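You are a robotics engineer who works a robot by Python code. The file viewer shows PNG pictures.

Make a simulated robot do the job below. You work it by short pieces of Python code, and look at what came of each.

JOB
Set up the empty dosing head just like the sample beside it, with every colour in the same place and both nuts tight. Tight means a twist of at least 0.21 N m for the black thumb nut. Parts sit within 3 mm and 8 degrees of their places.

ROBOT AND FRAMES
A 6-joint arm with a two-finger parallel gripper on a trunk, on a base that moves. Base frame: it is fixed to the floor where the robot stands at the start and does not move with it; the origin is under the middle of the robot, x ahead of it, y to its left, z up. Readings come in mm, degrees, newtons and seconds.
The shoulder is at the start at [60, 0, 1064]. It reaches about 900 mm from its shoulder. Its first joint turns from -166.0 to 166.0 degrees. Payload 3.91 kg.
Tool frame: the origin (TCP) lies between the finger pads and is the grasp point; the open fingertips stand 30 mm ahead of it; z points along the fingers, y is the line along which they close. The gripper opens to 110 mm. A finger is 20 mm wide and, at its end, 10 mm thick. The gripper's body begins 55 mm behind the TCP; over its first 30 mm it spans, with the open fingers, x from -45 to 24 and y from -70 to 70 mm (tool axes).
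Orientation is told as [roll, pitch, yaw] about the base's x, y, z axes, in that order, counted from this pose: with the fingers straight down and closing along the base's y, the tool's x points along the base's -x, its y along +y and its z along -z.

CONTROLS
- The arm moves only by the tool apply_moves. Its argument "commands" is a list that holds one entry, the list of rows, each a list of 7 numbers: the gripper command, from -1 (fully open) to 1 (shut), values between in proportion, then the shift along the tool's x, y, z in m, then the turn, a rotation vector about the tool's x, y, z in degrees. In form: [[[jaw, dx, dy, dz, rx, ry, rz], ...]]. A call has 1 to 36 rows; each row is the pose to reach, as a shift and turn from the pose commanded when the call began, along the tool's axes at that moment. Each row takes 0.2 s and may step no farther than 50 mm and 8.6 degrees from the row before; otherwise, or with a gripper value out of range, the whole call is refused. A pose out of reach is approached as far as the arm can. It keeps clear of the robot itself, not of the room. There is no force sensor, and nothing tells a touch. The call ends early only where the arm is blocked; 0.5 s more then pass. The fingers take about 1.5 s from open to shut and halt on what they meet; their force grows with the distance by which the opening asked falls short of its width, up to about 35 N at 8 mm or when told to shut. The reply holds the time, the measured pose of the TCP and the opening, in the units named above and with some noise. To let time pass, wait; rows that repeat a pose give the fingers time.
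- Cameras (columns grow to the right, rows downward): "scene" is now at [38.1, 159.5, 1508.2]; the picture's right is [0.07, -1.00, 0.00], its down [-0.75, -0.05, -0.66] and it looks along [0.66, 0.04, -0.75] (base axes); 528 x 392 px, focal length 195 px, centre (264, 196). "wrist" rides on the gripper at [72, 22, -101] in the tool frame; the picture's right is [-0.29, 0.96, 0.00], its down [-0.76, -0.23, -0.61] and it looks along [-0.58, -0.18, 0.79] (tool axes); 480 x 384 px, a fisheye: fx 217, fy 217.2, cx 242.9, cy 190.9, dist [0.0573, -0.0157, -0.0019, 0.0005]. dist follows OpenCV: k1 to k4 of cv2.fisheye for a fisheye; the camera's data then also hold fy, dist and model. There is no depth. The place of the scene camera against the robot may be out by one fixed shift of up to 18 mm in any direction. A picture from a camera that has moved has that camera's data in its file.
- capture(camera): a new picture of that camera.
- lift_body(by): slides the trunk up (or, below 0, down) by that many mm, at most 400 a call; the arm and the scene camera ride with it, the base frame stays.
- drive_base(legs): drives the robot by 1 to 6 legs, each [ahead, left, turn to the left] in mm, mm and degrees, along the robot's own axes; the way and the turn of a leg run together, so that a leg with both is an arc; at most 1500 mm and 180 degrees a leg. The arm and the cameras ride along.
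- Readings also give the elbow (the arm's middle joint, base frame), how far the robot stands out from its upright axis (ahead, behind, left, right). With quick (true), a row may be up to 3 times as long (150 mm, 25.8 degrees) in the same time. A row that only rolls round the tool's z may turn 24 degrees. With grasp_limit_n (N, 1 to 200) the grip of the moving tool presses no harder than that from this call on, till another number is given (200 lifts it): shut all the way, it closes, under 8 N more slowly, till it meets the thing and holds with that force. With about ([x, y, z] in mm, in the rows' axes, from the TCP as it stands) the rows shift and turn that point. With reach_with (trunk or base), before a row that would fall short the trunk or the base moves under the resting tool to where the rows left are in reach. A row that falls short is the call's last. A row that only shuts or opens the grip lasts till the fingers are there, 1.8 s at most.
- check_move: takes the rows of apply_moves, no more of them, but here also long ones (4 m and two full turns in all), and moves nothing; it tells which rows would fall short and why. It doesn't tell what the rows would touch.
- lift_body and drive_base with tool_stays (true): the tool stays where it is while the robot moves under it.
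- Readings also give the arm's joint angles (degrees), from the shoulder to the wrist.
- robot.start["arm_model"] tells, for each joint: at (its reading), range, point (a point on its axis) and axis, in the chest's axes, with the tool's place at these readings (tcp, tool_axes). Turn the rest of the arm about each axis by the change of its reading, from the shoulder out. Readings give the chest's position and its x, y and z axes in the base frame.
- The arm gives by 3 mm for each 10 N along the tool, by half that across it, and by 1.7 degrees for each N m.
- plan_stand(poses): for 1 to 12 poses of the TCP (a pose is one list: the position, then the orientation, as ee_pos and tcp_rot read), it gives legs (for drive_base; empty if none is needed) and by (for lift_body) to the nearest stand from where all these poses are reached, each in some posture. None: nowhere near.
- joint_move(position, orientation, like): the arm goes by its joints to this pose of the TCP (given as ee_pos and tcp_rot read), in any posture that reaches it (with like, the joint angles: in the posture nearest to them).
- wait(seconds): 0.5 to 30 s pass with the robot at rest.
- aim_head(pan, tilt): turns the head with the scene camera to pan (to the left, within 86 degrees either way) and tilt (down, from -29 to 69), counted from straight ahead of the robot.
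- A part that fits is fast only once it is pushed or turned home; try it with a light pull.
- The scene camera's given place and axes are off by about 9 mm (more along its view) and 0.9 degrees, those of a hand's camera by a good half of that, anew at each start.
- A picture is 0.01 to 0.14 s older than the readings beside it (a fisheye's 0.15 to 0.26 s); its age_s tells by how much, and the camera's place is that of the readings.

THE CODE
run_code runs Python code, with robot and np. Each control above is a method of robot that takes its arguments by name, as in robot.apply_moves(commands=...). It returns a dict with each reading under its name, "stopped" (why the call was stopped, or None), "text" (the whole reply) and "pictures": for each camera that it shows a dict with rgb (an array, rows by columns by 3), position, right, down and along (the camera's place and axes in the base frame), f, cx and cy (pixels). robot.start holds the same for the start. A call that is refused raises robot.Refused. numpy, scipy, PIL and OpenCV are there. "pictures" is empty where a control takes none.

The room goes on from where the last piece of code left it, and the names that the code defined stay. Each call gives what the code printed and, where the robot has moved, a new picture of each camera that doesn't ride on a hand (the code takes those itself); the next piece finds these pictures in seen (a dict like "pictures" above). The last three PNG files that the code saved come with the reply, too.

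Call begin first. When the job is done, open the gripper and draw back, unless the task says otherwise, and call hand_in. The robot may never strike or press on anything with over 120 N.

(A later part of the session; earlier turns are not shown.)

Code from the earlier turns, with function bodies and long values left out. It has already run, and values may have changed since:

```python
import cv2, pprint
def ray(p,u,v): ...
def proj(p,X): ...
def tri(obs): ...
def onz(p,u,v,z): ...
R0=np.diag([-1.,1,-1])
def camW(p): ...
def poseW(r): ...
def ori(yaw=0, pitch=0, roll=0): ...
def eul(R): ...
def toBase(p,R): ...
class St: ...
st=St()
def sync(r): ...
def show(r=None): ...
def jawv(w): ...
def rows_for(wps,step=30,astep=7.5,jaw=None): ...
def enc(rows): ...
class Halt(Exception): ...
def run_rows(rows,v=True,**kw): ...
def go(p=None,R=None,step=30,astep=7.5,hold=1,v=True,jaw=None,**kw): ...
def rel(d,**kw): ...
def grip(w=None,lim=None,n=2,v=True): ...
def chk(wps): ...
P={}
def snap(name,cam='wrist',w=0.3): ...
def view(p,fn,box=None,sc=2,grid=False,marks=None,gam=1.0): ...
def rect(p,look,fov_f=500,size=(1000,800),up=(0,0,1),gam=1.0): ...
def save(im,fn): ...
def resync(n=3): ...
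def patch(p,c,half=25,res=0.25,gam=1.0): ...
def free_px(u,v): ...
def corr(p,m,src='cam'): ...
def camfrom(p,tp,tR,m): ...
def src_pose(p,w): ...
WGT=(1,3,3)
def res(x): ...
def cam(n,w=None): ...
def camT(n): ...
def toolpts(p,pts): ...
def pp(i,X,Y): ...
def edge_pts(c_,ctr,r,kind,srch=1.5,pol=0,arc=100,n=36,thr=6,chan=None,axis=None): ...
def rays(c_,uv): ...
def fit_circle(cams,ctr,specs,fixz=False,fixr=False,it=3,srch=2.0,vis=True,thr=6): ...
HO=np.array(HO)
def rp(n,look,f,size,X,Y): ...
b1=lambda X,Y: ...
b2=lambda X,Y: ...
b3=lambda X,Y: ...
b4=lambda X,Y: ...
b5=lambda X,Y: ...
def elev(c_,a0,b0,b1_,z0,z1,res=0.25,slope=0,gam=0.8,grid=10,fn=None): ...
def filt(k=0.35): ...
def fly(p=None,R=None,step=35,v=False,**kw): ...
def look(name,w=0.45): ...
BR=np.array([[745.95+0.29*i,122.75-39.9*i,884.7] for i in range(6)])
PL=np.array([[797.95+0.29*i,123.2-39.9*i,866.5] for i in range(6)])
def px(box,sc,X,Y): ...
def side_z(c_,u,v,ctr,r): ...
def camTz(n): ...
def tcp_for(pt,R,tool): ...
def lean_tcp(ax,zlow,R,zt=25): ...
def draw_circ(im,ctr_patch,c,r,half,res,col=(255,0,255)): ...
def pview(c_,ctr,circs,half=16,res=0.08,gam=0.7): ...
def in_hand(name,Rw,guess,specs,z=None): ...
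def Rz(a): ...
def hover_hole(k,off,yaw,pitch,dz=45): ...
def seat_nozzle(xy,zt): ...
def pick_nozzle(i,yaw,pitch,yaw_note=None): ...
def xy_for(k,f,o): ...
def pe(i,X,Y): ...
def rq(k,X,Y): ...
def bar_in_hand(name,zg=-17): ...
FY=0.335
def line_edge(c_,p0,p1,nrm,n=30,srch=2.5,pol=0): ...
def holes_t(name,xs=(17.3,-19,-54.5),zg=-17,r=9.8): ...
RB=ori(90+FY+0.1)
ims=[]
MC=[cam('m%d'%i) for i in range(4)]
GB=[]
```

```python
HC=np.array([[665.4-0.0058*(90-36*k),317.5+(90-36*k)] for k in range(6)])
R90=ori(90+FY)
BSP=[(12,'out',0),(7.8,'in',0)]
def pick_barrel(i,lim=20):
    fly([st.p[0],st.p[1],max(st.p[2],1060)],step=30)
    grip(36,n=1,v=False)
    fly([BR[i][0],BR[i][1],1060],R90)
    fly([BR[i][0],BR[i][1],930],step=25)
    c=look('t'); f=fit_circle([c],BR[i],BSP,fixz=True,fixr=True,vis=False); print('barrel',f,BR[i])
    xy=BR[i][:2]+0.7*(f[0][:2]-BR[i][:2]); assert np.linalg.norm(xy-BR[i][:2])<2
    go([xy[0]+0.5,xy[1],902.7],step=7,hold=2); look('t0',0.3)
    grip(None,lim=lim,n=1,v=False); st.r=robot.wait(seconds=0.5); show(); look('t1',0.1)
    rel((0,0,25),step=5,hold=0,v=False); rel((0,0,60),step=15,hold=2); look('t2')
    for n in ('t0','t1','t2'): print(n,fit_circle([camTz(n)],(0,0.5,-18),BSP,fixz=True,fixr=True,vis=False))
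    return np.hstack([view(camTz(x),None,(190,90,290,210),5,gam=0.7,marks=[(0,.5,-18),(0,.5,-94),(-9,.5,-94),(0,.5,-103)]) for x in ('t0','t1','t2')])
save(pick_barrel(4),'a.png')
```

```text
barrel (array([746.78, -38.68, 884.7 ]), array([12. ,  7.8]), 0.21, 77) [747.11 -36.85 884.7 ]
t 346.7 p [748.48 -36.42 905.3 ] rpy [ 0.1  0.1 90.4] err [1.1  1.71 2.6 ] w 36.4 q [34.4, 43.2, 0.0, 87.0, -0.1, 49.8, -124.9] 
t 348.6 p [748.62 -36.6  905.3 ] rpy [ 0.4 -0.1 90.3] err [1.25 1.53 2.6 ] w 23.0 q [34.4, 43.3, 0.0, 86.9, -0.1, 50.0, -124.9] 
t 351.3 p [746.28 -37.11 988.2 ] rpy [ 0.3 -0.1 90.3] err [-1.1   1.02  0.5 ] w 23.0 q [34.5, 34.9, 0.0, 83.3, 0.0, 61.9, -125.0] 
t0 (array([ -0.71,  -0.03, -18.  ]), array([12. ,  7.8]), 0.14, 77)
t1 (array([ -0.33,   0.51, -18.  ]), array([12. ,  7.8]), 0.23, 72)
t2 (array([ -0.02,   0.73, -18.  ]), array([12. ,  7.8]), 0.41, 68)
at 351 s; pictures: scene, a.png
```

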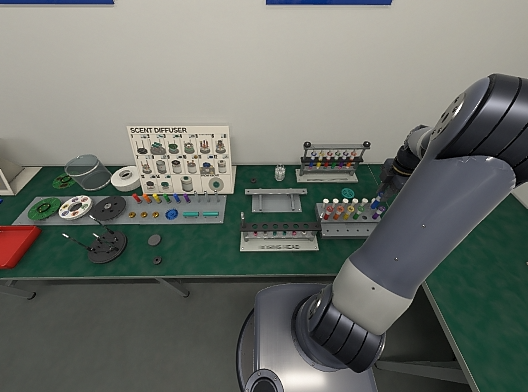

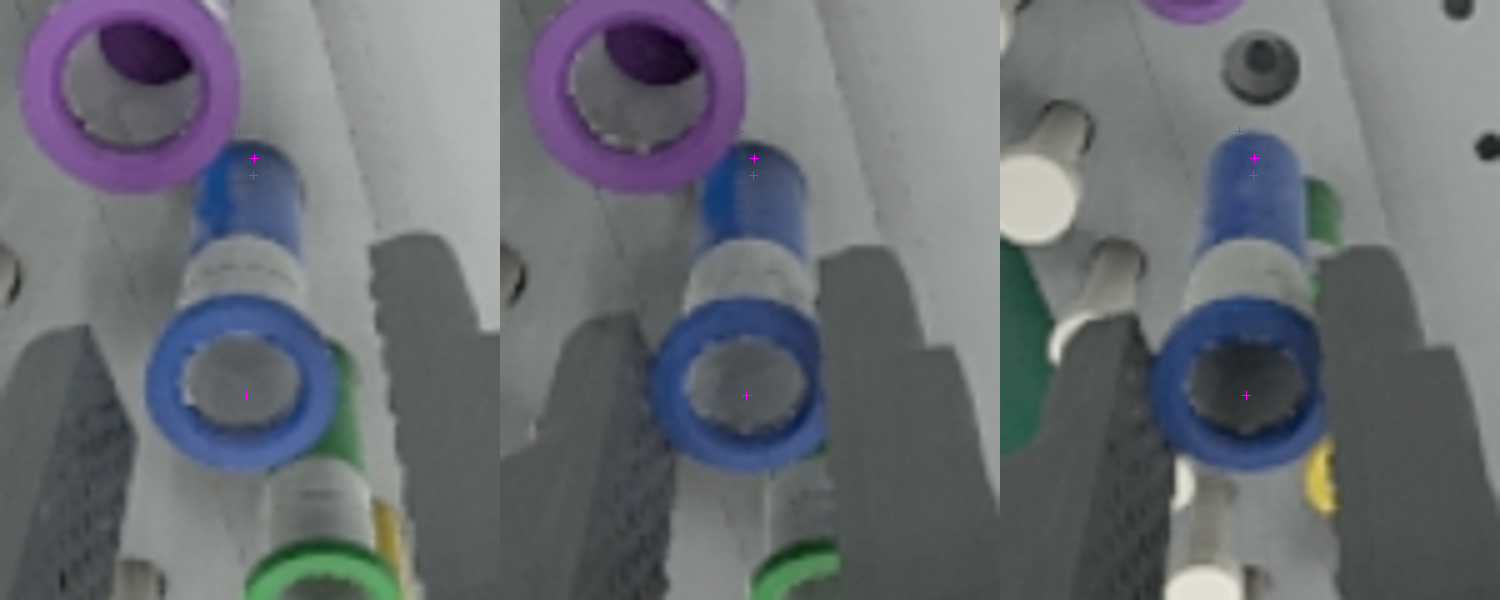

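```python
def barrel_in_hand(name,zt):
    c_=camTz(name)
    a=fit_circle([c_],(0.5,0.5,-zt),BSP,fixz=True,fixr=True,vis=False)
    b=fit_circle([c_],(0.5,0.5,-zt-76),[(9,'in',0)],fixz=True,fixr=True,vis=False,srch=2.5,it=4,thr=4)
    print('top',a[0],a[2:],'bottom',b[0],b[2:]); return a[0],b[0]
def hover_barrel(k,zt):
    fly([st.p[0],st.p[1],1125],step=30)
    fly([HC[k][0]+0.5,HC[k][1]-0.5,1125],R90,step=30)
    fly([HC[k][0]+0.5,HC[k][1]-0.5,897+zt+76+22],step=20,v=True)
    c=look('hv'); a,b=barrel_in_hand('hv',zt)
    f=fit_circle([c],[HC[k][0],HC[k][1],897],[(9.8,'in',0)],fixz=True,fixr=True,vis=False,thr=2)
    print('hole',f,HC[k])
    bw=c['pose'][0]+c['pose'][1]@R0@b
    im=np.hstack([view(c,None,(190,70,290,210),4.5,gam=0.7),cv2.resize(pview(c,[*HC[k],897],[(f[0],9.8)],half=20),(630,630)),cv2.resize(pview(c,bw,[(bw,9)],half=20),(630,630))])
    print('bottom world',bw)
    return f,bw,im
zt=src_pose(P['t1'],WGT)[0][2]-884.7; print(zt)
f,bw,im=hover_barrel(0,zt); save(im,'a.png')
```

```text
19.26593597534952
t 358.9 p [ 665.91  406.68 1014.4 ] rpy [ 0.3  0.  90.3] err [ 0.53 -0.32  0.13] w 23.0 q [-30.9, 17.2, 0.0, 104.1, 0.1, 58.8, -59.8] 
top [  0.66   0.12 -19.27] (0.2, 64) bottom [  0.91   0.14 -95.27] (0.2, 40)
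hole (array([664.72, 408.69, 897.  ]), array([9.8]), 0.23, 40) [664.88 407.5 ]
bottom world [665.05 407.77 919.15]
at 359 s; pictures: scene, a.png
```

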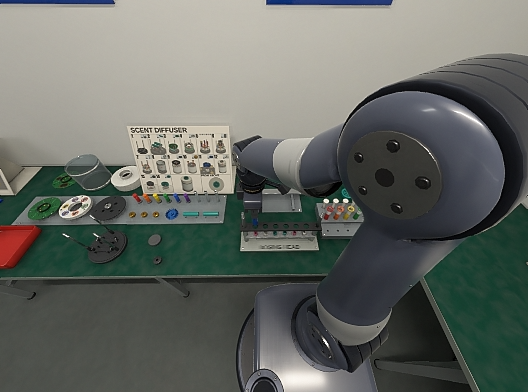

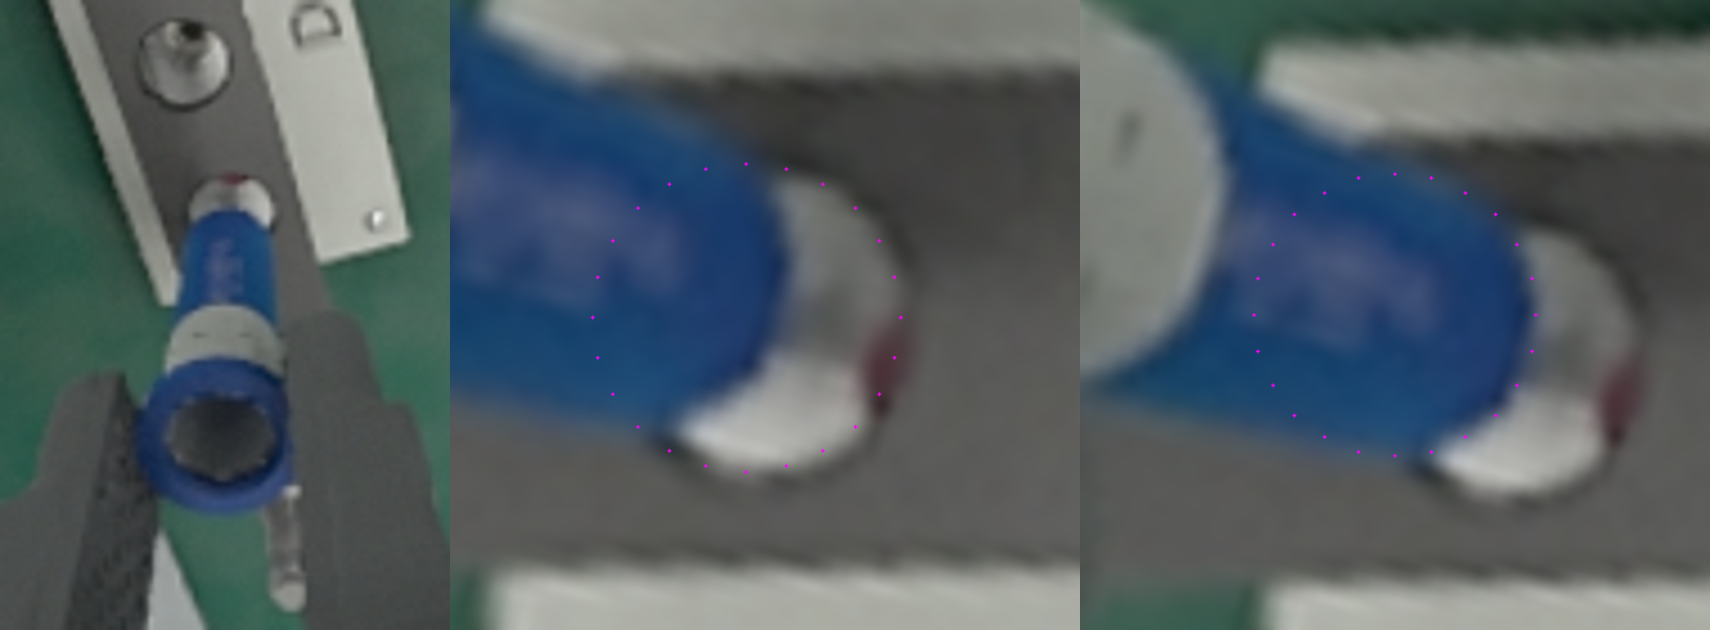

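```python
xy=st.p[:2]+0.6*(f[0][:2]-bw[:2]); print(xy)
ims=[]
for z in (997,986,962,955,950,947,944):
    r=go([xy[0],xy[1],z],step=4,hold=2); look('t',0.3); a,b=None,None
    print(fit_circle([camTz('t')],(0.5,0.5,-zt),BSP,fixz=True,fixr=True,vis=False)[0])
    ims.append(view('t',None,(205,90,275,200),3,gam=0.7))
    if poseW(r)[0][2]-z>2.6: print('touch'); break
save(np.hstack(ims),'a.png')
```

```text
[665.36 407.44]
t 360.7 p [664.87 407.68 996.9 ] rpy [ 0.3  0.  90.3] err [-0.49  0.24 -0.1 ] w 23.0 q [-31.0, 19.1, 0.0, 105.4, 0.2, 55.6, -59.7] 
[  0.69   0.16 -19.27]
t 361.8 p [665.48 406.28 985.  ] rpy [ 0.3  0.  90.3] err [ 0.12 -1.16 -1.  ] w 23.0 q [-30.9, 20.3, 0.0, 106.3, 0.2, 53.5, -59.7] 
[  0.69   0.07 -19.27]
t 363.5 p [666.02 406.6  962.4 ] rpy [ 0.3  0.  90.3] err [ 0.66 -0.84  0.4 ] w 23.0 q [-31.0, 23.3, 0.0, 107.5, 0.2, 49.4, -59.7] 
[  0.67   0.11 -19.27]
t 364.4 p [667.21 406.35 954.7 ] rpy [ 0.3  0.  90.3] err [ 1.85 -1.09 -0.3 ] w 23.0 q [-31.0, 24.1, 0.0, 108.0, 0.2, 48.0, -59.7] 
[  0.7    0.13 -19.27]
t 365.3 p [665.1  406.61 949.8 ] rpy [ 0.3  0.  90.3] err [-0.26 -0.83 -0.2 ] w 23.0 q [-31.0, 24.7, 0.0, 108.4, 0.2, 46.9, -59.7] 
[  0.64   0.11 -19.27]
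t 366.0 p [666.05 408.35 947.9 ] rpy [ 0.3  0.  90.3] err [0.69 0.91 0.9 ] w 23.0 q [-31.1, 25.1, 0.0, 108.3, 0.1, 46.7, -59.6] 
[  0.66   0.13 -19.27]
t 366.7 p [666.29 408.2  947.8 ] rpy [ 0.3 -0.1 90.3] err [0.93 0.76 3.8 ] w 23.0 q [-31.0, 25.2, 0.0, 108.2, 0.3, 46.7, -59.8] 
[  0.64   0.1  -19.27]
touch
at 367 s; pictures: scene, a.png
```

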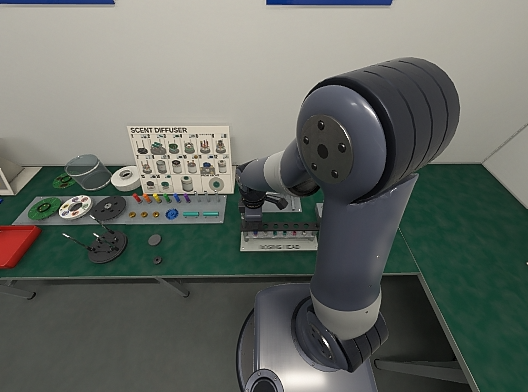

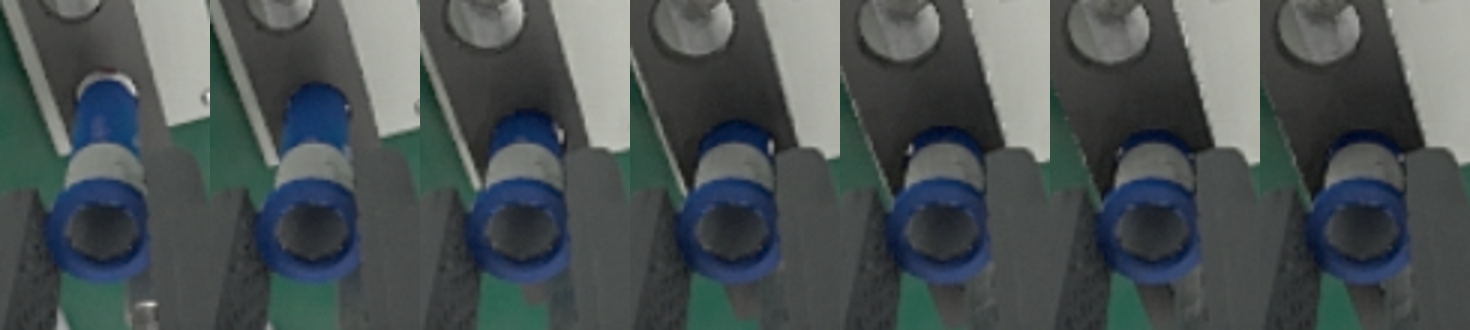

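```python
def release_up(w,zc,zup):
    go([st.p[0],st.p[1],zc],hold=1,v=False); grip(w,n=1,v=False)
    go([st.p[0],st.p[1],zup],step=12,hold=2,v=False); filt()
go([xy[0],xy[1],942],step=2,hold=2)
release_up(36,947.8,985)
c=look('t'); print(fit_circle([c],[*HC[0],928.5],BSP,fixz=True,fixr=True,vis=False))
a0_=view(c,None,(190,70,290,210),4,gam=0.7)
def seat_barrel(k,f,bw,zt):
    d=0.6*(f[0][:2]-bw[:2]); assert np.linalg.norm(d)<2.0,d
    xy=st.p[:2]+d; zs=928.5+zt; ims=[]
    for z,stp in ((zs+50,6),(zs+39,3),(zs+14,6),(zs+3,3)):
        r=go([xy[0],xy[1],z],step=stp,hold=2,v=False); e=poseW(r)[0]-st.p
        if e[2]>2.3:
            show(); look('t'); view('t','err.png',(190,70,290,210),5,gam=0.7); raise Halt('early contact')
        if stp==3: look('t',0.3); ims.append(view('t',None,(205,90,275,200),3,gam=0.7))
    r=go([xy[0],xy[1],zs-4.5],step=2,hold=2); zc=poseW(r)[0][2]
    print('flange at',zc-zt)
    if abs(zc-zs)>2.2: raise Halt('height')
    release_up(36,zc,985)
    c=look('t'); print('placed',fit_circle([c],[*HC[k],928.5],BSP,fixz=True,fixr=True,vis=False),HC[k])
    ims.append(view(c,None,(190,50,330,215),2,gam=0.7))
    return np.hstack(ims)
im1=pick_barrel(2); zt=src_pose(P['t1'],WGT)[0][2]-884.7
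f,bw,im=hover_barrel(1,zt)
im2=seat_barrel(1,f,bw,zt)
save(im1,'a.png'); save(im2,'b.png')
```

```text
t 367.4 p [666.07 408.25 947.7 ] rpy [-0.  -0.2 90.4] err [0.71 0.81 5.7 ] w 23.0 q [-31.1, 25.2, 0.0, 108.4, 0.2, 46.4, -59.6] 
(array([665.41, 408.31, 928.5 ]), array([12. ,  7.8]), 0.26, 77)
barrel (array([746.75,  43.01, 884.7 ]), array([12. ,  7.8]), 0.14, 77) [746.53  42.95 884.7 ]
t 378.0 p [745.82  43.67 903.6 ] rpy [ 0.   0.1 90.4] err [-1.37  0.68  0.9 ] w 36.2 q [25.4, 38.9, 0.0, 95.7, 0.0, 45.3, -116.0] 
t 379.7 p [745.33  43.57 903.6 ] rpy [ 0.   0.1 90.4] err [-1.86  0.57  0.9 ] w 23.0 q [25.5, 38.8, 0.0, 95.8, 0.0, 45.2, -116.1] 
t 382.3 p [745.57  42.49 987.5 ] rpy [ 0.1  0.1 90.4] err [-1.62 -0.5  -0.2 ] w 23.0 q [25.5, 29.5, 0.0, 92.1, 0.0, 58.3, -116.1] 
t0 (array([ -0.73,   1.01, -18.  ]), array([12. ,  7.8]), 0.14, 77)
t1 (array([ -0.86,   0.31, -18.  ]), array([12. ,  7.8]), 0.18, 73)
t2 (array([ -0.84,   0.45, -18.  ]), array([12. ,  7.8]), 0.31, 72)
t 389.1 p [ 666.04  370.67 1015.2 ] rpy [-0.1 -0.2 90.3] err [ 0.45 -0.33  1.82] w 23.0 q [-25.6, 14.7, 0.0, 107.2, 0.1, 57.9, -65.0] 
top [ -0.68   0.26 -18.38] (0.22, 72) bottom [ -0.36   1.06 -94.38] (0.21, 40)
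hole (array([665.18, 371.9 , 897.  ]), array([9.8]), 0.19, 38) [665.09 371.5 ]
bottom world [664.79 370.77 920.12]
t 395.6 p [666.36 372.48 947.2 ] rpy [-0.1 -0.3 90.3] err [0.38 0.92 4.82] w 23.0 q [-25.6, 23.4, 0.0, 111.3, 0.2, 45.1, -65.1] 
flange at 928.8231853707189
placed (array([665.24, 372.25, 928.5 ]), array([12. ,  7.8]), 0.21, 76) [665.09 371.5 ]
at 398 s; pictures: scene, a.png, b.png
```

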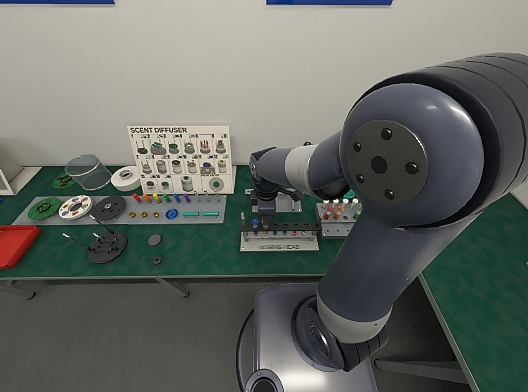

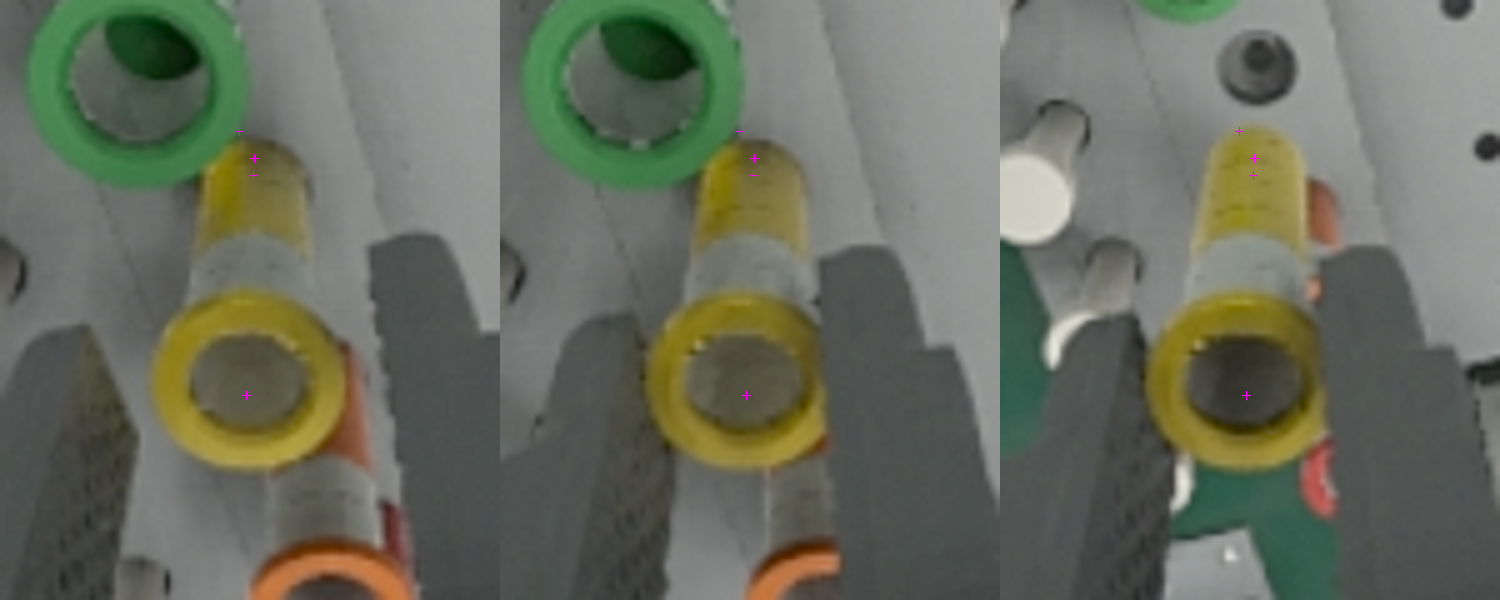

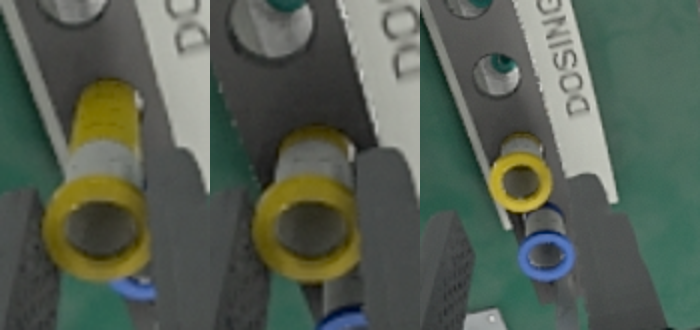

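```python
outs=[]
for i,k in ((0,2),(3,3)):
    im1=pick_barrel(i); zt=src_pose(P['t1'],WGT)[0][2]-884.7
    f,bw,im=hover_barrel(k,zt)
    outs.append(seat_barrel(k,f,bw,zt))
save(np.hstack(outs),'a.png')
```

```text
barrel (array([747.27, 123.19, 884.7 ]), array([12. ,  7.8]), 0.15, 77) [745.95 122.75 884.7 ]
t 406.0 p [747.57 123.72 903.1 ] rpy [ 0.  -0.3 90.3] err [0.2  0.66 0.4 ] w 36.1 q [15.1, 36.1, 0.0, 101.1, 0.3, 42.9, -105.9] 
t 408.0 p [747.55 123.81 903.2 ] rpy [ 0.   0.  90.3] err [0.18 0.76 0.5 ] w 22.9 q [15.0, 36.0, 0.0, 101.2, 0.1, 42.6, -105.6] 
t 410.7 p [746.79 122.62 989.8 ] rpy [-0.1  0.  90.3] err [-0.58 -0.43  2.1 ] w 22.9 q [15.0, 25.9, 0.0, 97.5, 0.1, 56.4, -105.6] 
t0 (array([ -0.02,   1.74, -18.  ]), array([12. ,  7.8]), 0.2, 77)
t1 (array([ -0.27,   0.24, -18.  ]), array([12. ,  7.8]), 0.31, 73)
t2 (array([ -0.01,   0.37, -18.  ]), array([12. ,  7.8]), 0.31, 73)
t 416.8 p [ 667.36  335.33 1012.9 ] rpy [-0.1  0.  90.3] err [ 1.57  0.33 -0.21] w 22.9 q [-19.9, 13.1, 0.0, 109.7, -0.1, 57.0, -70.7] 
top [  0.03   0.25 -18.11] (0.18, 71) bottom [  0.41   1.51 -94.11] (0.17, 40)
hole (array([665.02, 335.76, 897.  ]), array([9.8]), 0.25, 40) [665.3 335.5]
bottom world [665.   335.5  918.75]
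t 423.5 p [667.72 334.18 947.3 ] rpy [-0.4 -0.2 90.4] err [ 1.36 -1.09  5.19] w 22.9 q [-19.7, 21.6, 0.0, 114.0, 0.0, 44.0, -70.9] 
flange at 929.1852971622552
placed (array([665.49, 335.52, 928.5 ]), array([12. ,  7.8]), 0.17, 76) [665.3 335.5]
barrel (array([746.89,   3.24, 884.7 ]), array([12. ,  7.8]), 0.14, 76) [746.82   3.05 884.7 ]
t 433.6 p [746.66   2.59 903.9 ] rpy [-0.1  0.1 90.3] err [-0.71 -0.59  1.2 ] w 36.2 q [30.1, 40.8, 0.0, 91.9, -0.2, 47.1, -120.6] 
t 435.4 p [746.98   2.56 903.9 ] rpy [ 0.3  0.2 90.5] err [-0.4  -0.62  1.2 ] w 23.0 q [30.1, 40.9, 0.0, 91.7, -0.3, 47.4, -120.4] 
t 438.3 p [747.91   2.97 988.9 ] rpy [ 0.2  0.1 90.5] err [ 0.54 -0.21  1.2 ] w 23.0 q [30.0, 31.9, 0.0, 88.2, -0.2, 59.9, -120.5] 
t0 (array([ -1.49,   0.82, -18.  ]), array([12. ,  7.8]), 0.27, 76)
t1 (array([ -0.36,   0.38, -18.  ]), array([12. ,  7.8]), 0.39, 70)
t2 (array([  0.02,   0.7 , -18.  ]), array([12. ,  7.8]), 0.33, 59)
t 444.9 p [ 666.63  297.69 1012.7 ] rpy [ 0.2  0.2 90.5] err [ 0.62 -1.31 -0.94] w 23.0 q [-13.6, 11.8, 0.0, 111.2, -0.2, 57.2, -76.9] 
top [  0.18   0.01 -18.64] (0.24, 57) bottom [  0.55   0.41 -94.64] (0.19, 40)
hole (array([665.22, 299.4 , 897.  ]), array([9.8]), 0.22, 40) [665.5 299.5]
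bottom world [665.56 298.8  918.26]
t 451.5 p [665.71 298.62 946.6 ] rpy [ 0.2  0.2 90.5] err [-0.32 -0.29  3.96] w 23.0 q [-13.7, 20.5, 0.0, 115.6, -0.2, 44.0, -76.7] 
flange at 927.9588499390906
placed (array([665.67, 298.14, 928.5 ]), array([12. ,  7.8]), 0.2, 76) [665.5 299.5]
at 454 s; pictures: scene, a.png
```

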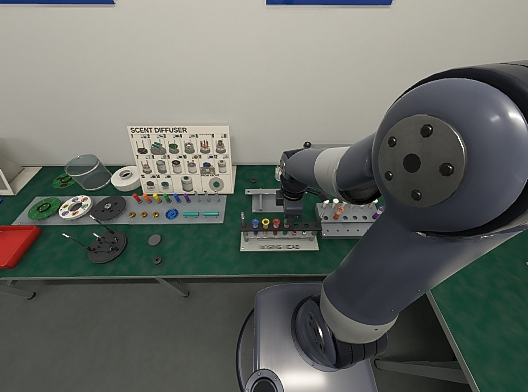

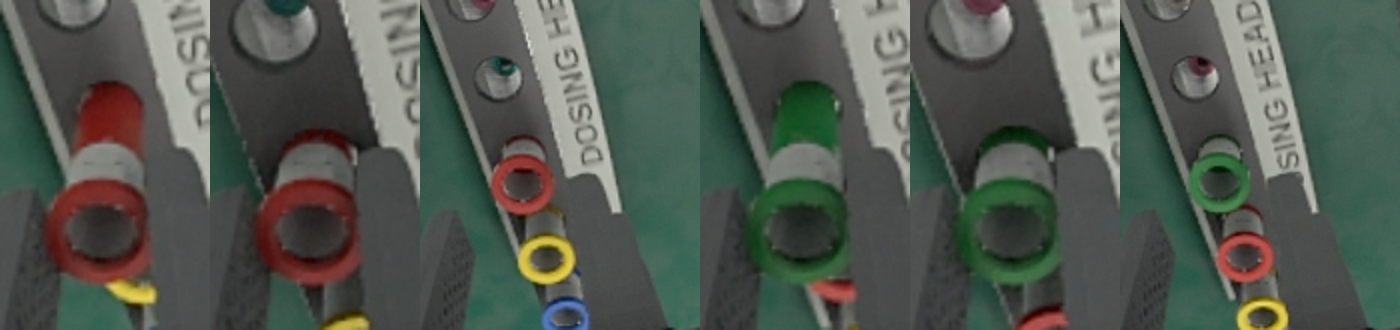

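```python
outs=[]
for i,k in ((5,4),(1,5)):
    im1=pick_barrel(i); zt=src_pose(P['t1'],WGT)[0][2]-884.7
    f,bw,im=hover_barrel(k,zt)
    outs.append(seat_barrel(k,f,bw,zt))
save(np.hstack(outs),'a.png')
```

```text
barrel (array([746.95, -77.3 , 884.7 ]), array([12. ,  7.8]), 0.17, 77) [747.4  -76.75 884.7 ]
t 462.4 p [748.75 -77.22 902.4 ] rpy [-0.2  0.2 90.4] err [ 1.16 -0.09 -0.3 ] w 36.2 q [38.2, 45.8, 0.0, 82.1, -0.1, 51.7, -128.8] 
t 464.1 p [748.93 -76.67 902.4 ] rpy [-0.1  0.3 89.8] err [ 1.35  0.47 -0.3 ] w 23.1 q [38.1, 45.8, 0.0, 82.0, -0.2, 51.8, -128.1] 
t 466.9 p [748.  -78.  989.3] rpy [-0.   0.2 89.8] err [ 0.41 -0.87  1.6 ] w 23.1 q [38.2, 37.7, 0.0, 78.4, -0.2, 63.7, -128.2] 
t0 (array([ -0.35,   0.87, -18.  ]), array([12. ,  7.8]), 0.24, 76)
t1 (array([ -0.73,   0.28, -18.  ]), array([12. ,  7.8]), 0.31, 69)
t2 (array([ -0.5 ,   0.77, -18.  ]), array([12. ,  7.8]), 0.32, 63)
t 474.0 p [ 665.24  262.06 1013.6 ] rpy [ 0.1 -0.  90.4] err [-0.97 -0.94  0.71] w 23.1 q [-6.8, 10.6, 0.0, 112.4, 0.1, 56.9, -83.8] 
top [ -0.62   0.21 -17.89] (0.27, 62) bottom [  0.07   0.53 -93.89] (0.17, 40)
hole (array([665.03, 264.01, 897.  ]), array([9.8]), 0.22, 39) [665.71 263.5 ]
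bottom world [665.24 262.74 919.25]
t 480.5 p [667.06 264.51 946.3 ] rpy [-0.2  0.  90.4] err [1.32 1.08 4.41] w 23.1 q [-7.1, 19.7, 0.0, 116.9, 0.0, 43.3, -83.4] 
flange at 928.4132889105804
placed (array([666.25, 263.07, 928.5 ]), array([12. ,  7.8]), 0.2, 77) [665.71 263.5 ]
barrel (array([745.74,  82.89, 884.7 ]), array([12. ,  7.8]), 0.15, 77) [746.24  82.85 884.7 ]
t 489.6 p [747.04  82.85 902.  ] rpy [-0.1 -0.1 90.4] err [ 0.65 -0.03 -0.7 ] w 36.1 q [20.5, 37.2, 0.0, 99.0, 0.2, 43.7, -111.2] 
t 491.4 p [747.47  82.74 901.9 ] rpy [ 0.2 -0.1 90.4] err [ 1.08 -0.14 -0.8 ] w 22.8 q [20.4, 37.3, 0.0, 98.8, 0.0, 43.9, -111.0] 
t 494.1 p [746.32  82.38 986.5 ] rpy [ 0.2 -0.1 90.4] err [-0.07 -0.49 -1.2 ] w 22.8 q [20.5, 27.6, 0.0, 95.2, 0.1, 57.3, -111.0] 
t0 (array([ -0.71,   0.86, -18.  ]), array([12. ,  7.8]), 0.15, 77)
t1 (array([ -0.67,   0.28, -18.  ]), array([12. ,  7.8]), 0.27, 76)
t2 (array([ -0.48,   0.3 , -18.  ]), array([12. ,  7.8]), 0.3, 74)
t 499.0 p [ 667.19  228.09 1012.1 ] rpy [ 0.2 -0.1 90.4] err [ 0.76  1.09 -0.65] w 22.8 q [-0.2, 10.6, 0.0, 112.6, 0.1, 56.8, -90.4] 
top [ -0.73   0.39 -17.75] (0.31, 73) bottom [ -0.36   0.7  -93.75] (0.19, 40)
hole (array([666.19, 227.86, 897.  ]), array([9.8]), 0.26, 40) [665.92 227.5 ]
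bottom world [665.78 227.14 918.59]
t 505.5 p [667.07 229.09 946.6 ] rpy [ 0.1  0.1 90.3] err [0.13 1.27 4.85] w 22.8 q [-0.5, 19.7, 0.0, 117.0, -0.1, 43.4, -90.0] 
flange at 928.8455514066449
placed (array([666.36, 226.97, 928.5 ]), array([12. ,  7.8]), 0.22, 77) [665.92 227.5 ]
at 508 s; pictures: scene, a.png
```

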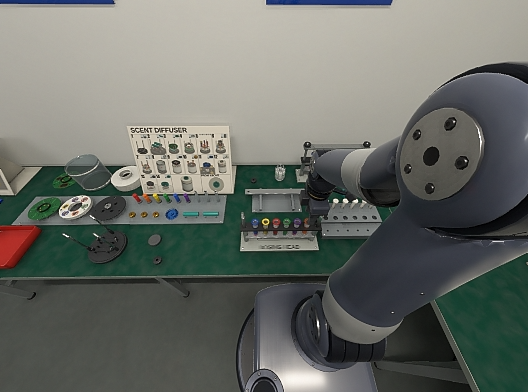

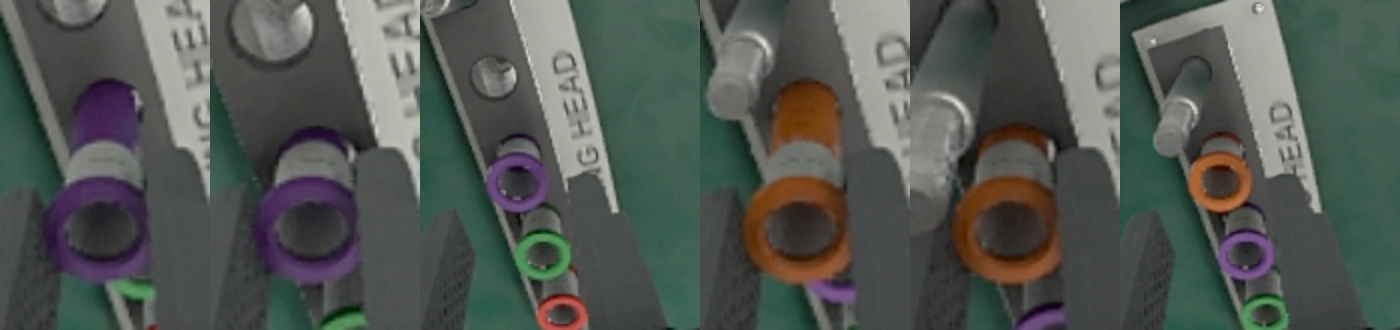

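```python
PSP=[(10.35,'out',-1)]
def pick_plunger(i,lim=20):
    fly([st.p[0],st.p[1],max(st.p[2],1060)],step=30)
    grip(33,n=1,v=False)
    fly([PL[i][0],PL[i][1],1060],R90)
    fly([PL[i][0],PL[i][1],912],step=25)
    c=look('t'); f=fit_circle([c],PL[i],PSP,fixz=True,fixr=True,vis=False); print('plunger',f,PL[i])
    xy=PL[i][:2]+0.7*(f[0][:2]-PL[i][:2]); assert np.linalg.norm(xy-PL[i][:2])<2
    go([xy[0]+0.4,xy[1],884.5],step=7,hold=2); look('t0',0.3)
    grip(None,lim=lim,n=1,v=False); st.r=robot.wait(seconds=0.5); show(); look('t1',0.1)
    rel((0,0,40),step=5,hold=0,v=False); rel((0,0,55),step=12,hold=2); look('t2')
    for n in ('t0','t1','t2'): print(n,fit_circle([camTz(n)],(0,0.5,-18),PSP,fixz=True,fixr=True,vis=False))
    return np.hstack([view(camTz(x),None,(190,90,290,210),5,gam=0.7,marks=[(0,.5,-18),(-6,.5,-78),(-6,.5,-98)]) for x in ('t0','t1','t2')])
save(pick_plunger(0),'a.png'); zt=src_pose(P['t1'],WGT)[0][2]-866.5; print(zt)
fly([st.p[0],st.p[1],1130],step=30)
fly([640,430,1250],step=30)
r=robot.aim_head(pan=5,tilt=45)
snap('g4','scene'); view('g4','b.png',(210,120,310,240),8,marks=toolpts(P['g4'],[(0,0,zt),(0,0,zt+60),(0,0,zt+80)]),gam=0.8)
```

```text
plunger (array([797.38, 123.12, 866.5 ]), array([10.35]), 0.07, 40) [797.95 123.2  866.5 ]
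t 515.4 p [798.61 122.55 884.9 ] rpy [ 0.1 -0.1 90.3] err [ 0.67 -0.59  0.4 ] w 32.8 q [13.5, 43.4, 0.0, 91.5, 0.2, 45.2, -104.2] 
t 517.2 p [798.84 122.91 885.  ] rpy [ 0.   0.  90.2] err [ 0.89 -0.24  0.5 ] w 19.6 q [13.4, 43.3, 0.0, 91.5, 0.0, 45.1, -103.9] 
t 520.9 p [798.51 123.04 980.9 ] rpy [ 0.1  0.  90.2] err [ 0.56 -0.1   1.4 ] w 19.6 q [13.4, 33.0, 0.0, 88.0, 0.0, 59.0, -103.9] 
t0 (array([  0.79,  -0.31, -18.  ]), array([10.35]), 0.11, 40)
t1 (array([  0.45,   0.54, -18.  ]), array([10.35]), 0.17, 33)
t2 (array([  0.8 ,   0.66, -18.  ]), array([10.35]), 0.15, 28)
18.214348909975797
at 527 s; pictures: scene, a.png, b.png
```

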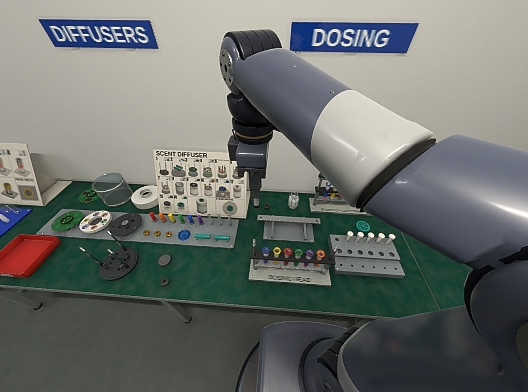

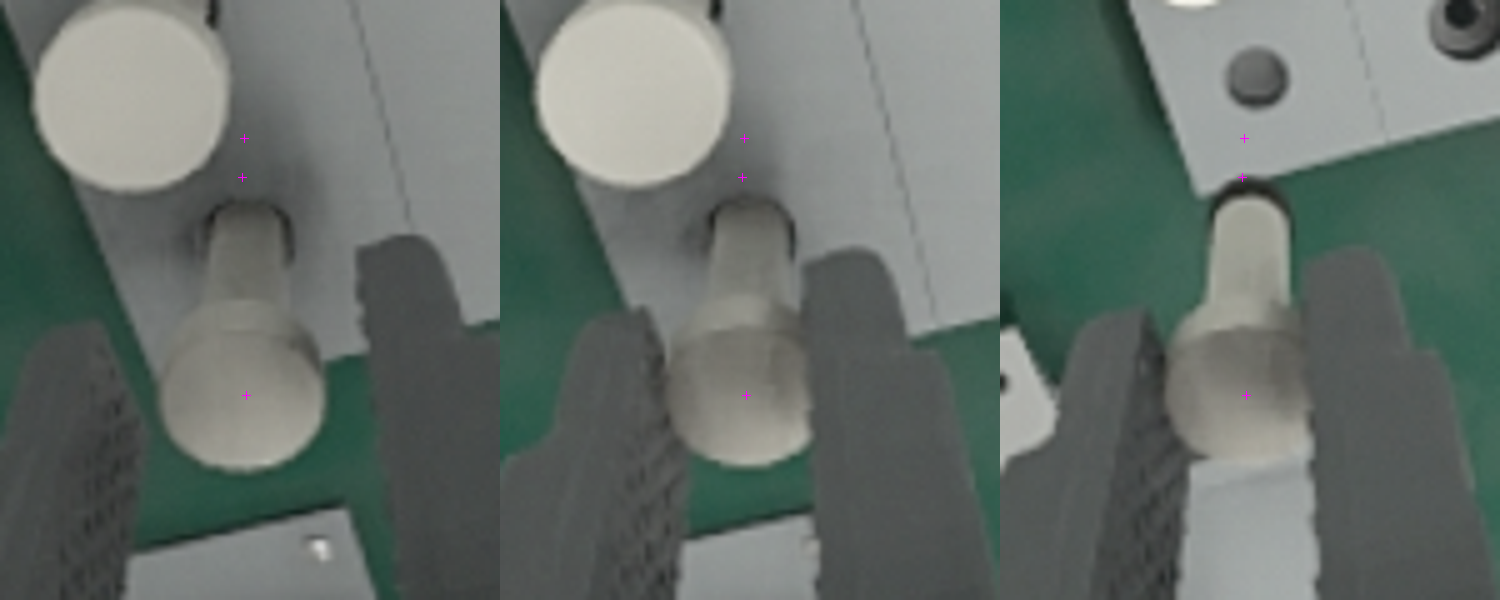

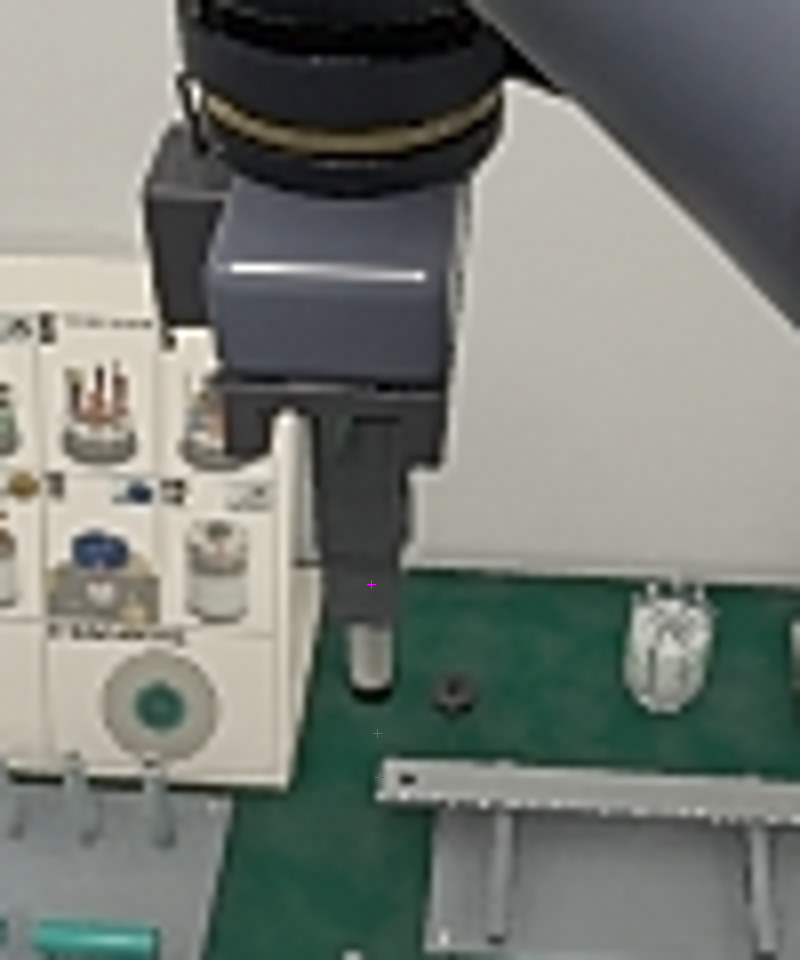

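```python
r=robot.aim_head(pan=0,tilt=52)
def hover_plunger(k,zt):
    fly([st.p[0],st.p[1],max(st.p[2],1110)],step=30)
    fly([HC[k][0]+0.5,HC[k][1]-0.3,1110],R90,step=30)
    fly([HC[k][0]+0.5,HC[k][1]-0.3,928.5+zt+59+24],step=20,v=True)
    c=look('hv'); ct=camTz('hv')
    a=fit_circle([ct],(0.5,0.5,-zt),PSP,fixz=True,fixr=True,vis=False)
    b=fit_circle([camTz('t2')],(0.5,0.5,-zt-58),[(6.8,'in',1)],fixz=True,fixr=True,vis=False,srch=2.5,it=4,thr=3)
    b2=fit_circle([ct],(0.5,0.5,-zt-54),[(6,'in',-1)],fixz=True,fixr=True,vis=False,srch=2.5,it=4,thr=3)
    print('top',a,'\nbottom',b,'\nstem',b2)
    f=fit_circle([c],[HC[k][0],HC[k][1],928.5],[(7.6,'in',0)],fixz=True,fixr=True,vis=False,thr=2)
    print('bore',f,HC[k])
    bw=c['pose'][0]+c['pose'][1]@R0@b2[0]
    im=np.hstack([view(c,None,(190,70,290,210),4.5,gam=0.7),cv2.resize(pview(c,[*HC[k],928.5],[(f[0],7.6),(f[0],12)],half=20),(630,630)),cv2.resize(pview(c,bw,[(bw,6)],half=20),(630,630))])
    print('bottom world',bw)
    return f,bw,im
f,bw,im=hover_plunger(0,zt); save(im,'a.png')
```

```text
t 532.3 p [ 664.31  406.94 1029.3 ] rpy [ 0.1  0.  90.2] err [-1.07 -0.26 -0.41] w 19.6 q [-31.0, 15.5, 0.0, 102.9, 0.1, 61.6, -59.6] 
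top (array([  0.72,   0.52, -18.21]), array([10.35]), 0.12, 32) 
bottom (array([  0.07,  -0.03, -76.21]), array([6.8]), 0.14, 39) 
stem (array([  1.41,  -0.2 , -72.21]), array([6.]), 0.08, 40)
bore (array([664.7 , 407.83, 928.5 ]), array([7.6]), 0.2, 40) [664.88 407.5 ]
bottom world [665.1  408.51 957.31]
at 532 s; pictures: scene, a.png
```

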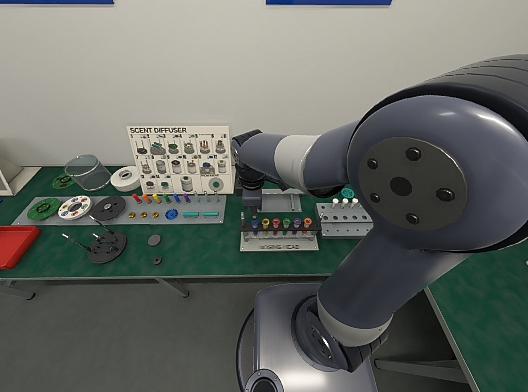

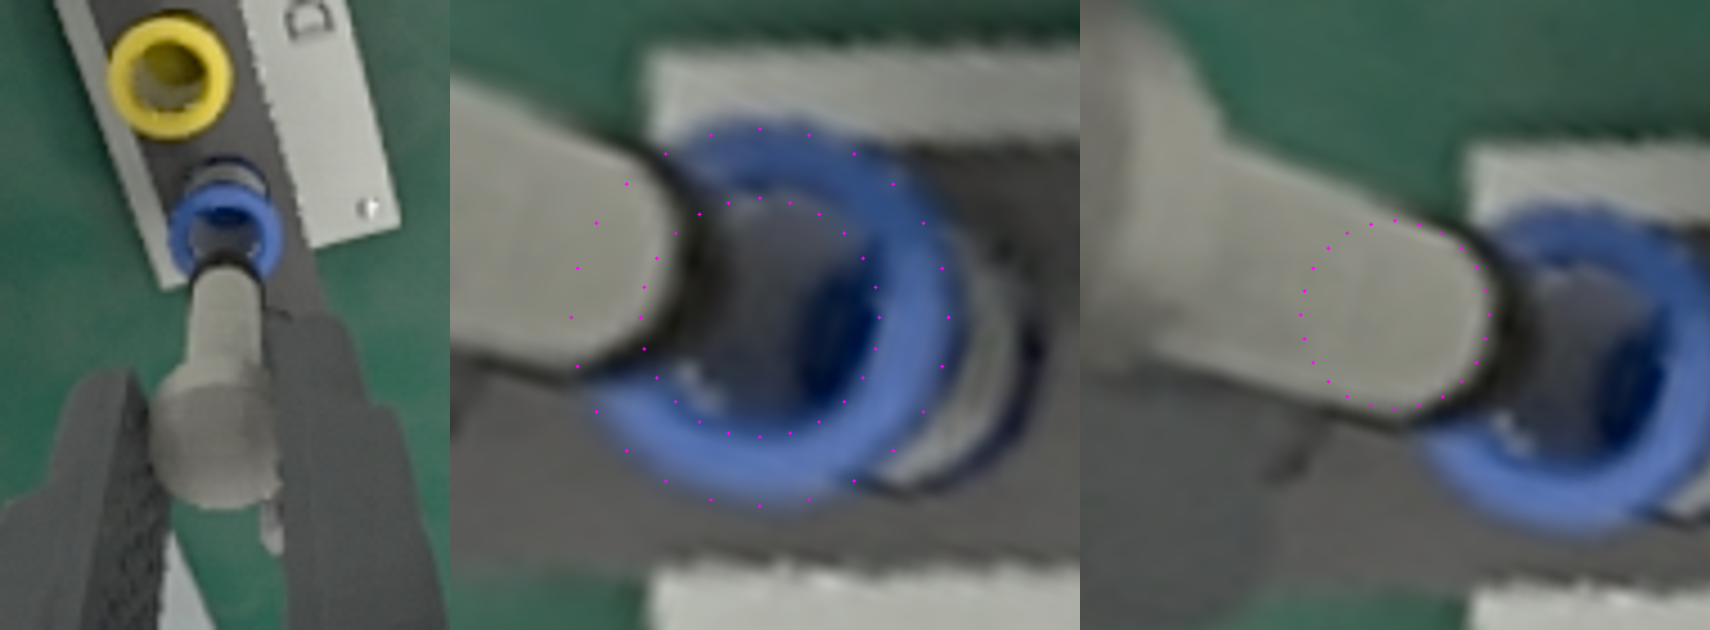

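```python
xy=st.p[:2]+np.array([-0.2,0.0]); ims=[]
for z in (1010,1001,990,983,980,978):
    r=go([xy[0],xy[1],z],step=3,hold=2); look('t',0.3)
    print(fit_circle([camTz('t')],(0.5,0.5,-zt),PSP,fixz=True,fixr=True,vis=False))
    ims.append(view('t',None,(205,90,275,200),3.4,gam=0.7))
    if poseW(r)[0][2]-z>2.4: print('touch'); break
save(np.hstack(ims),'a.png')
```

```text
t 534.2 p [ 665.98  405.88 1010.5 ] rpy [ 0.1  0.  90.2] err [ 1.17 -1.23  0.5 ] w 19.6 q [-30.9, 17.6, 0.0, 104.6, 0.1, 57.9, -59.7] 
(array([  0.73,   0.52, -18.21]), array([10.35]), 0.1, 32)
t 535.3 p [ 665.9   405.76 1000.9 ] rpy [ 0.1  0.  90.2] err [ 1.1  -1.35 -0.1 ] w 19.6 q [-30.9, 18.5, 0.0, 105.2, 0.1, 56.4, -59.6] 
(array([  0.69,   0.53, -18.21]), array([10.35]), 0.09, 32)
t 536.6 p [665.97 405.47 990.4 ] rpy [ 0.1  0.  90.2] err [ 1.16 -1.65  0.4 ] w 19.6 q [-30.9, 19.7, 0.0, 105.9, 0.1, 54.4, -59.7] 
(array([  0.7 ,   0.51, -18.21]), array([10.35]), 0.09, 32)
t 537.7 p [666.74 407.07 984.2 ] rpy [ 0.1  0.  90.2] err [ 1.94 -0.04  1.2 ] w 19.6 q [-31.0, 20.6, 0.0, 106.4, 0.1, 53.1, -59.6] 
(array([  0.7 ,   0.49, -18.21]), array([10.35]), 0.12, 32)
t 538.5 p [664.91 406.56 981.1 ] rpy [ 0.1  0.  90.2] err [ 0.1  -0.55  1.1 ] w 19.6 q [-30.9, 20.9, 0.0, 106.7, 0.1, 52.5, -59.7] 
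(array([  0.72,   0.49, -18.21]), array([10.35]), 0.12, 32)
t 539.2 p [665.57 405.89 980.1 ] rpy [ 0.1  0.  90.2] err [ 0.76 -1.22  2.1 ] w 19.6 q [-31.0, 21.1, 0.0, 106.7, 0.1, 52.2, -59.5] 
(array([  0.68,   0.44, -18.21]), array([10.35]), 0.12, 32)
at 539 s; pictures: scene, a.png
```

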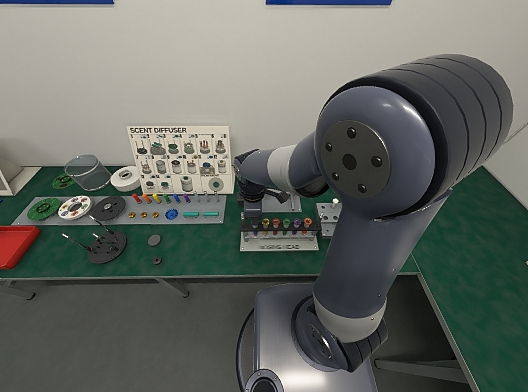

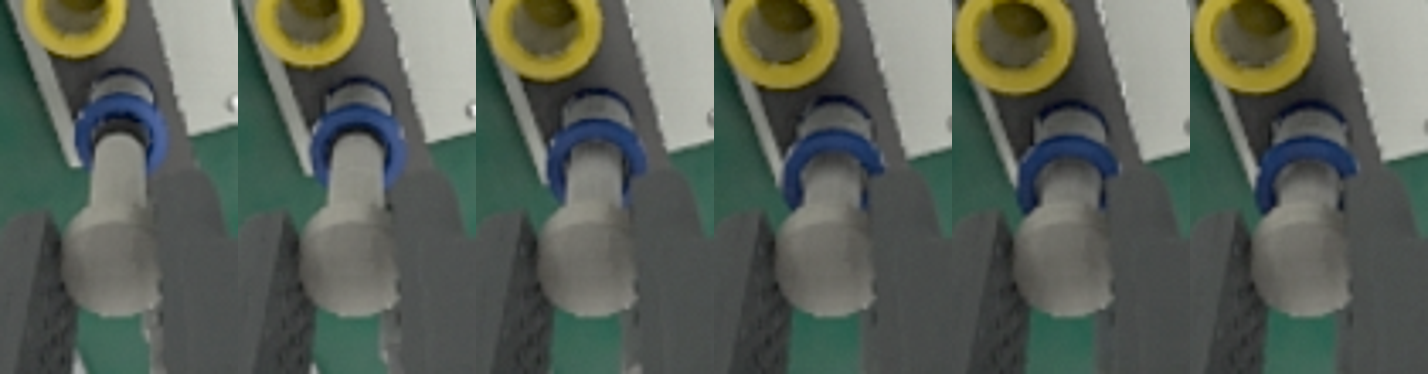

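```python
r=go([xy[0],xy[1],976.5],step=1.5,hold=2); zc=poseW(r)[0][2]; print('top',zc-zt)
release_up(33,zc,1015)
c=look('t'); print(fit_circle([c],[*HC[0],961],PSP,fixz=True,fixr=True,vis=False),HC[0])
view(c,'a.png',(180,60,300,210),4,gam=0.7)
```

```text
t 539.9 p [665.81 405.74 980.  ] rpy [ 0.1  0.  90.2] err [ 1.   -1.37  3.5 ] w 19.6 q [-31.0, 21.2, 0.0, 106.6, 0.2, 52.2, -59.7] 
top 961.7856510900242
(array([664.62, 407.54, 961.  ]), array([10.35]), 0.07, 40) [664.88 407.5 ]
at 542 s; pictures: scene, a.png
```

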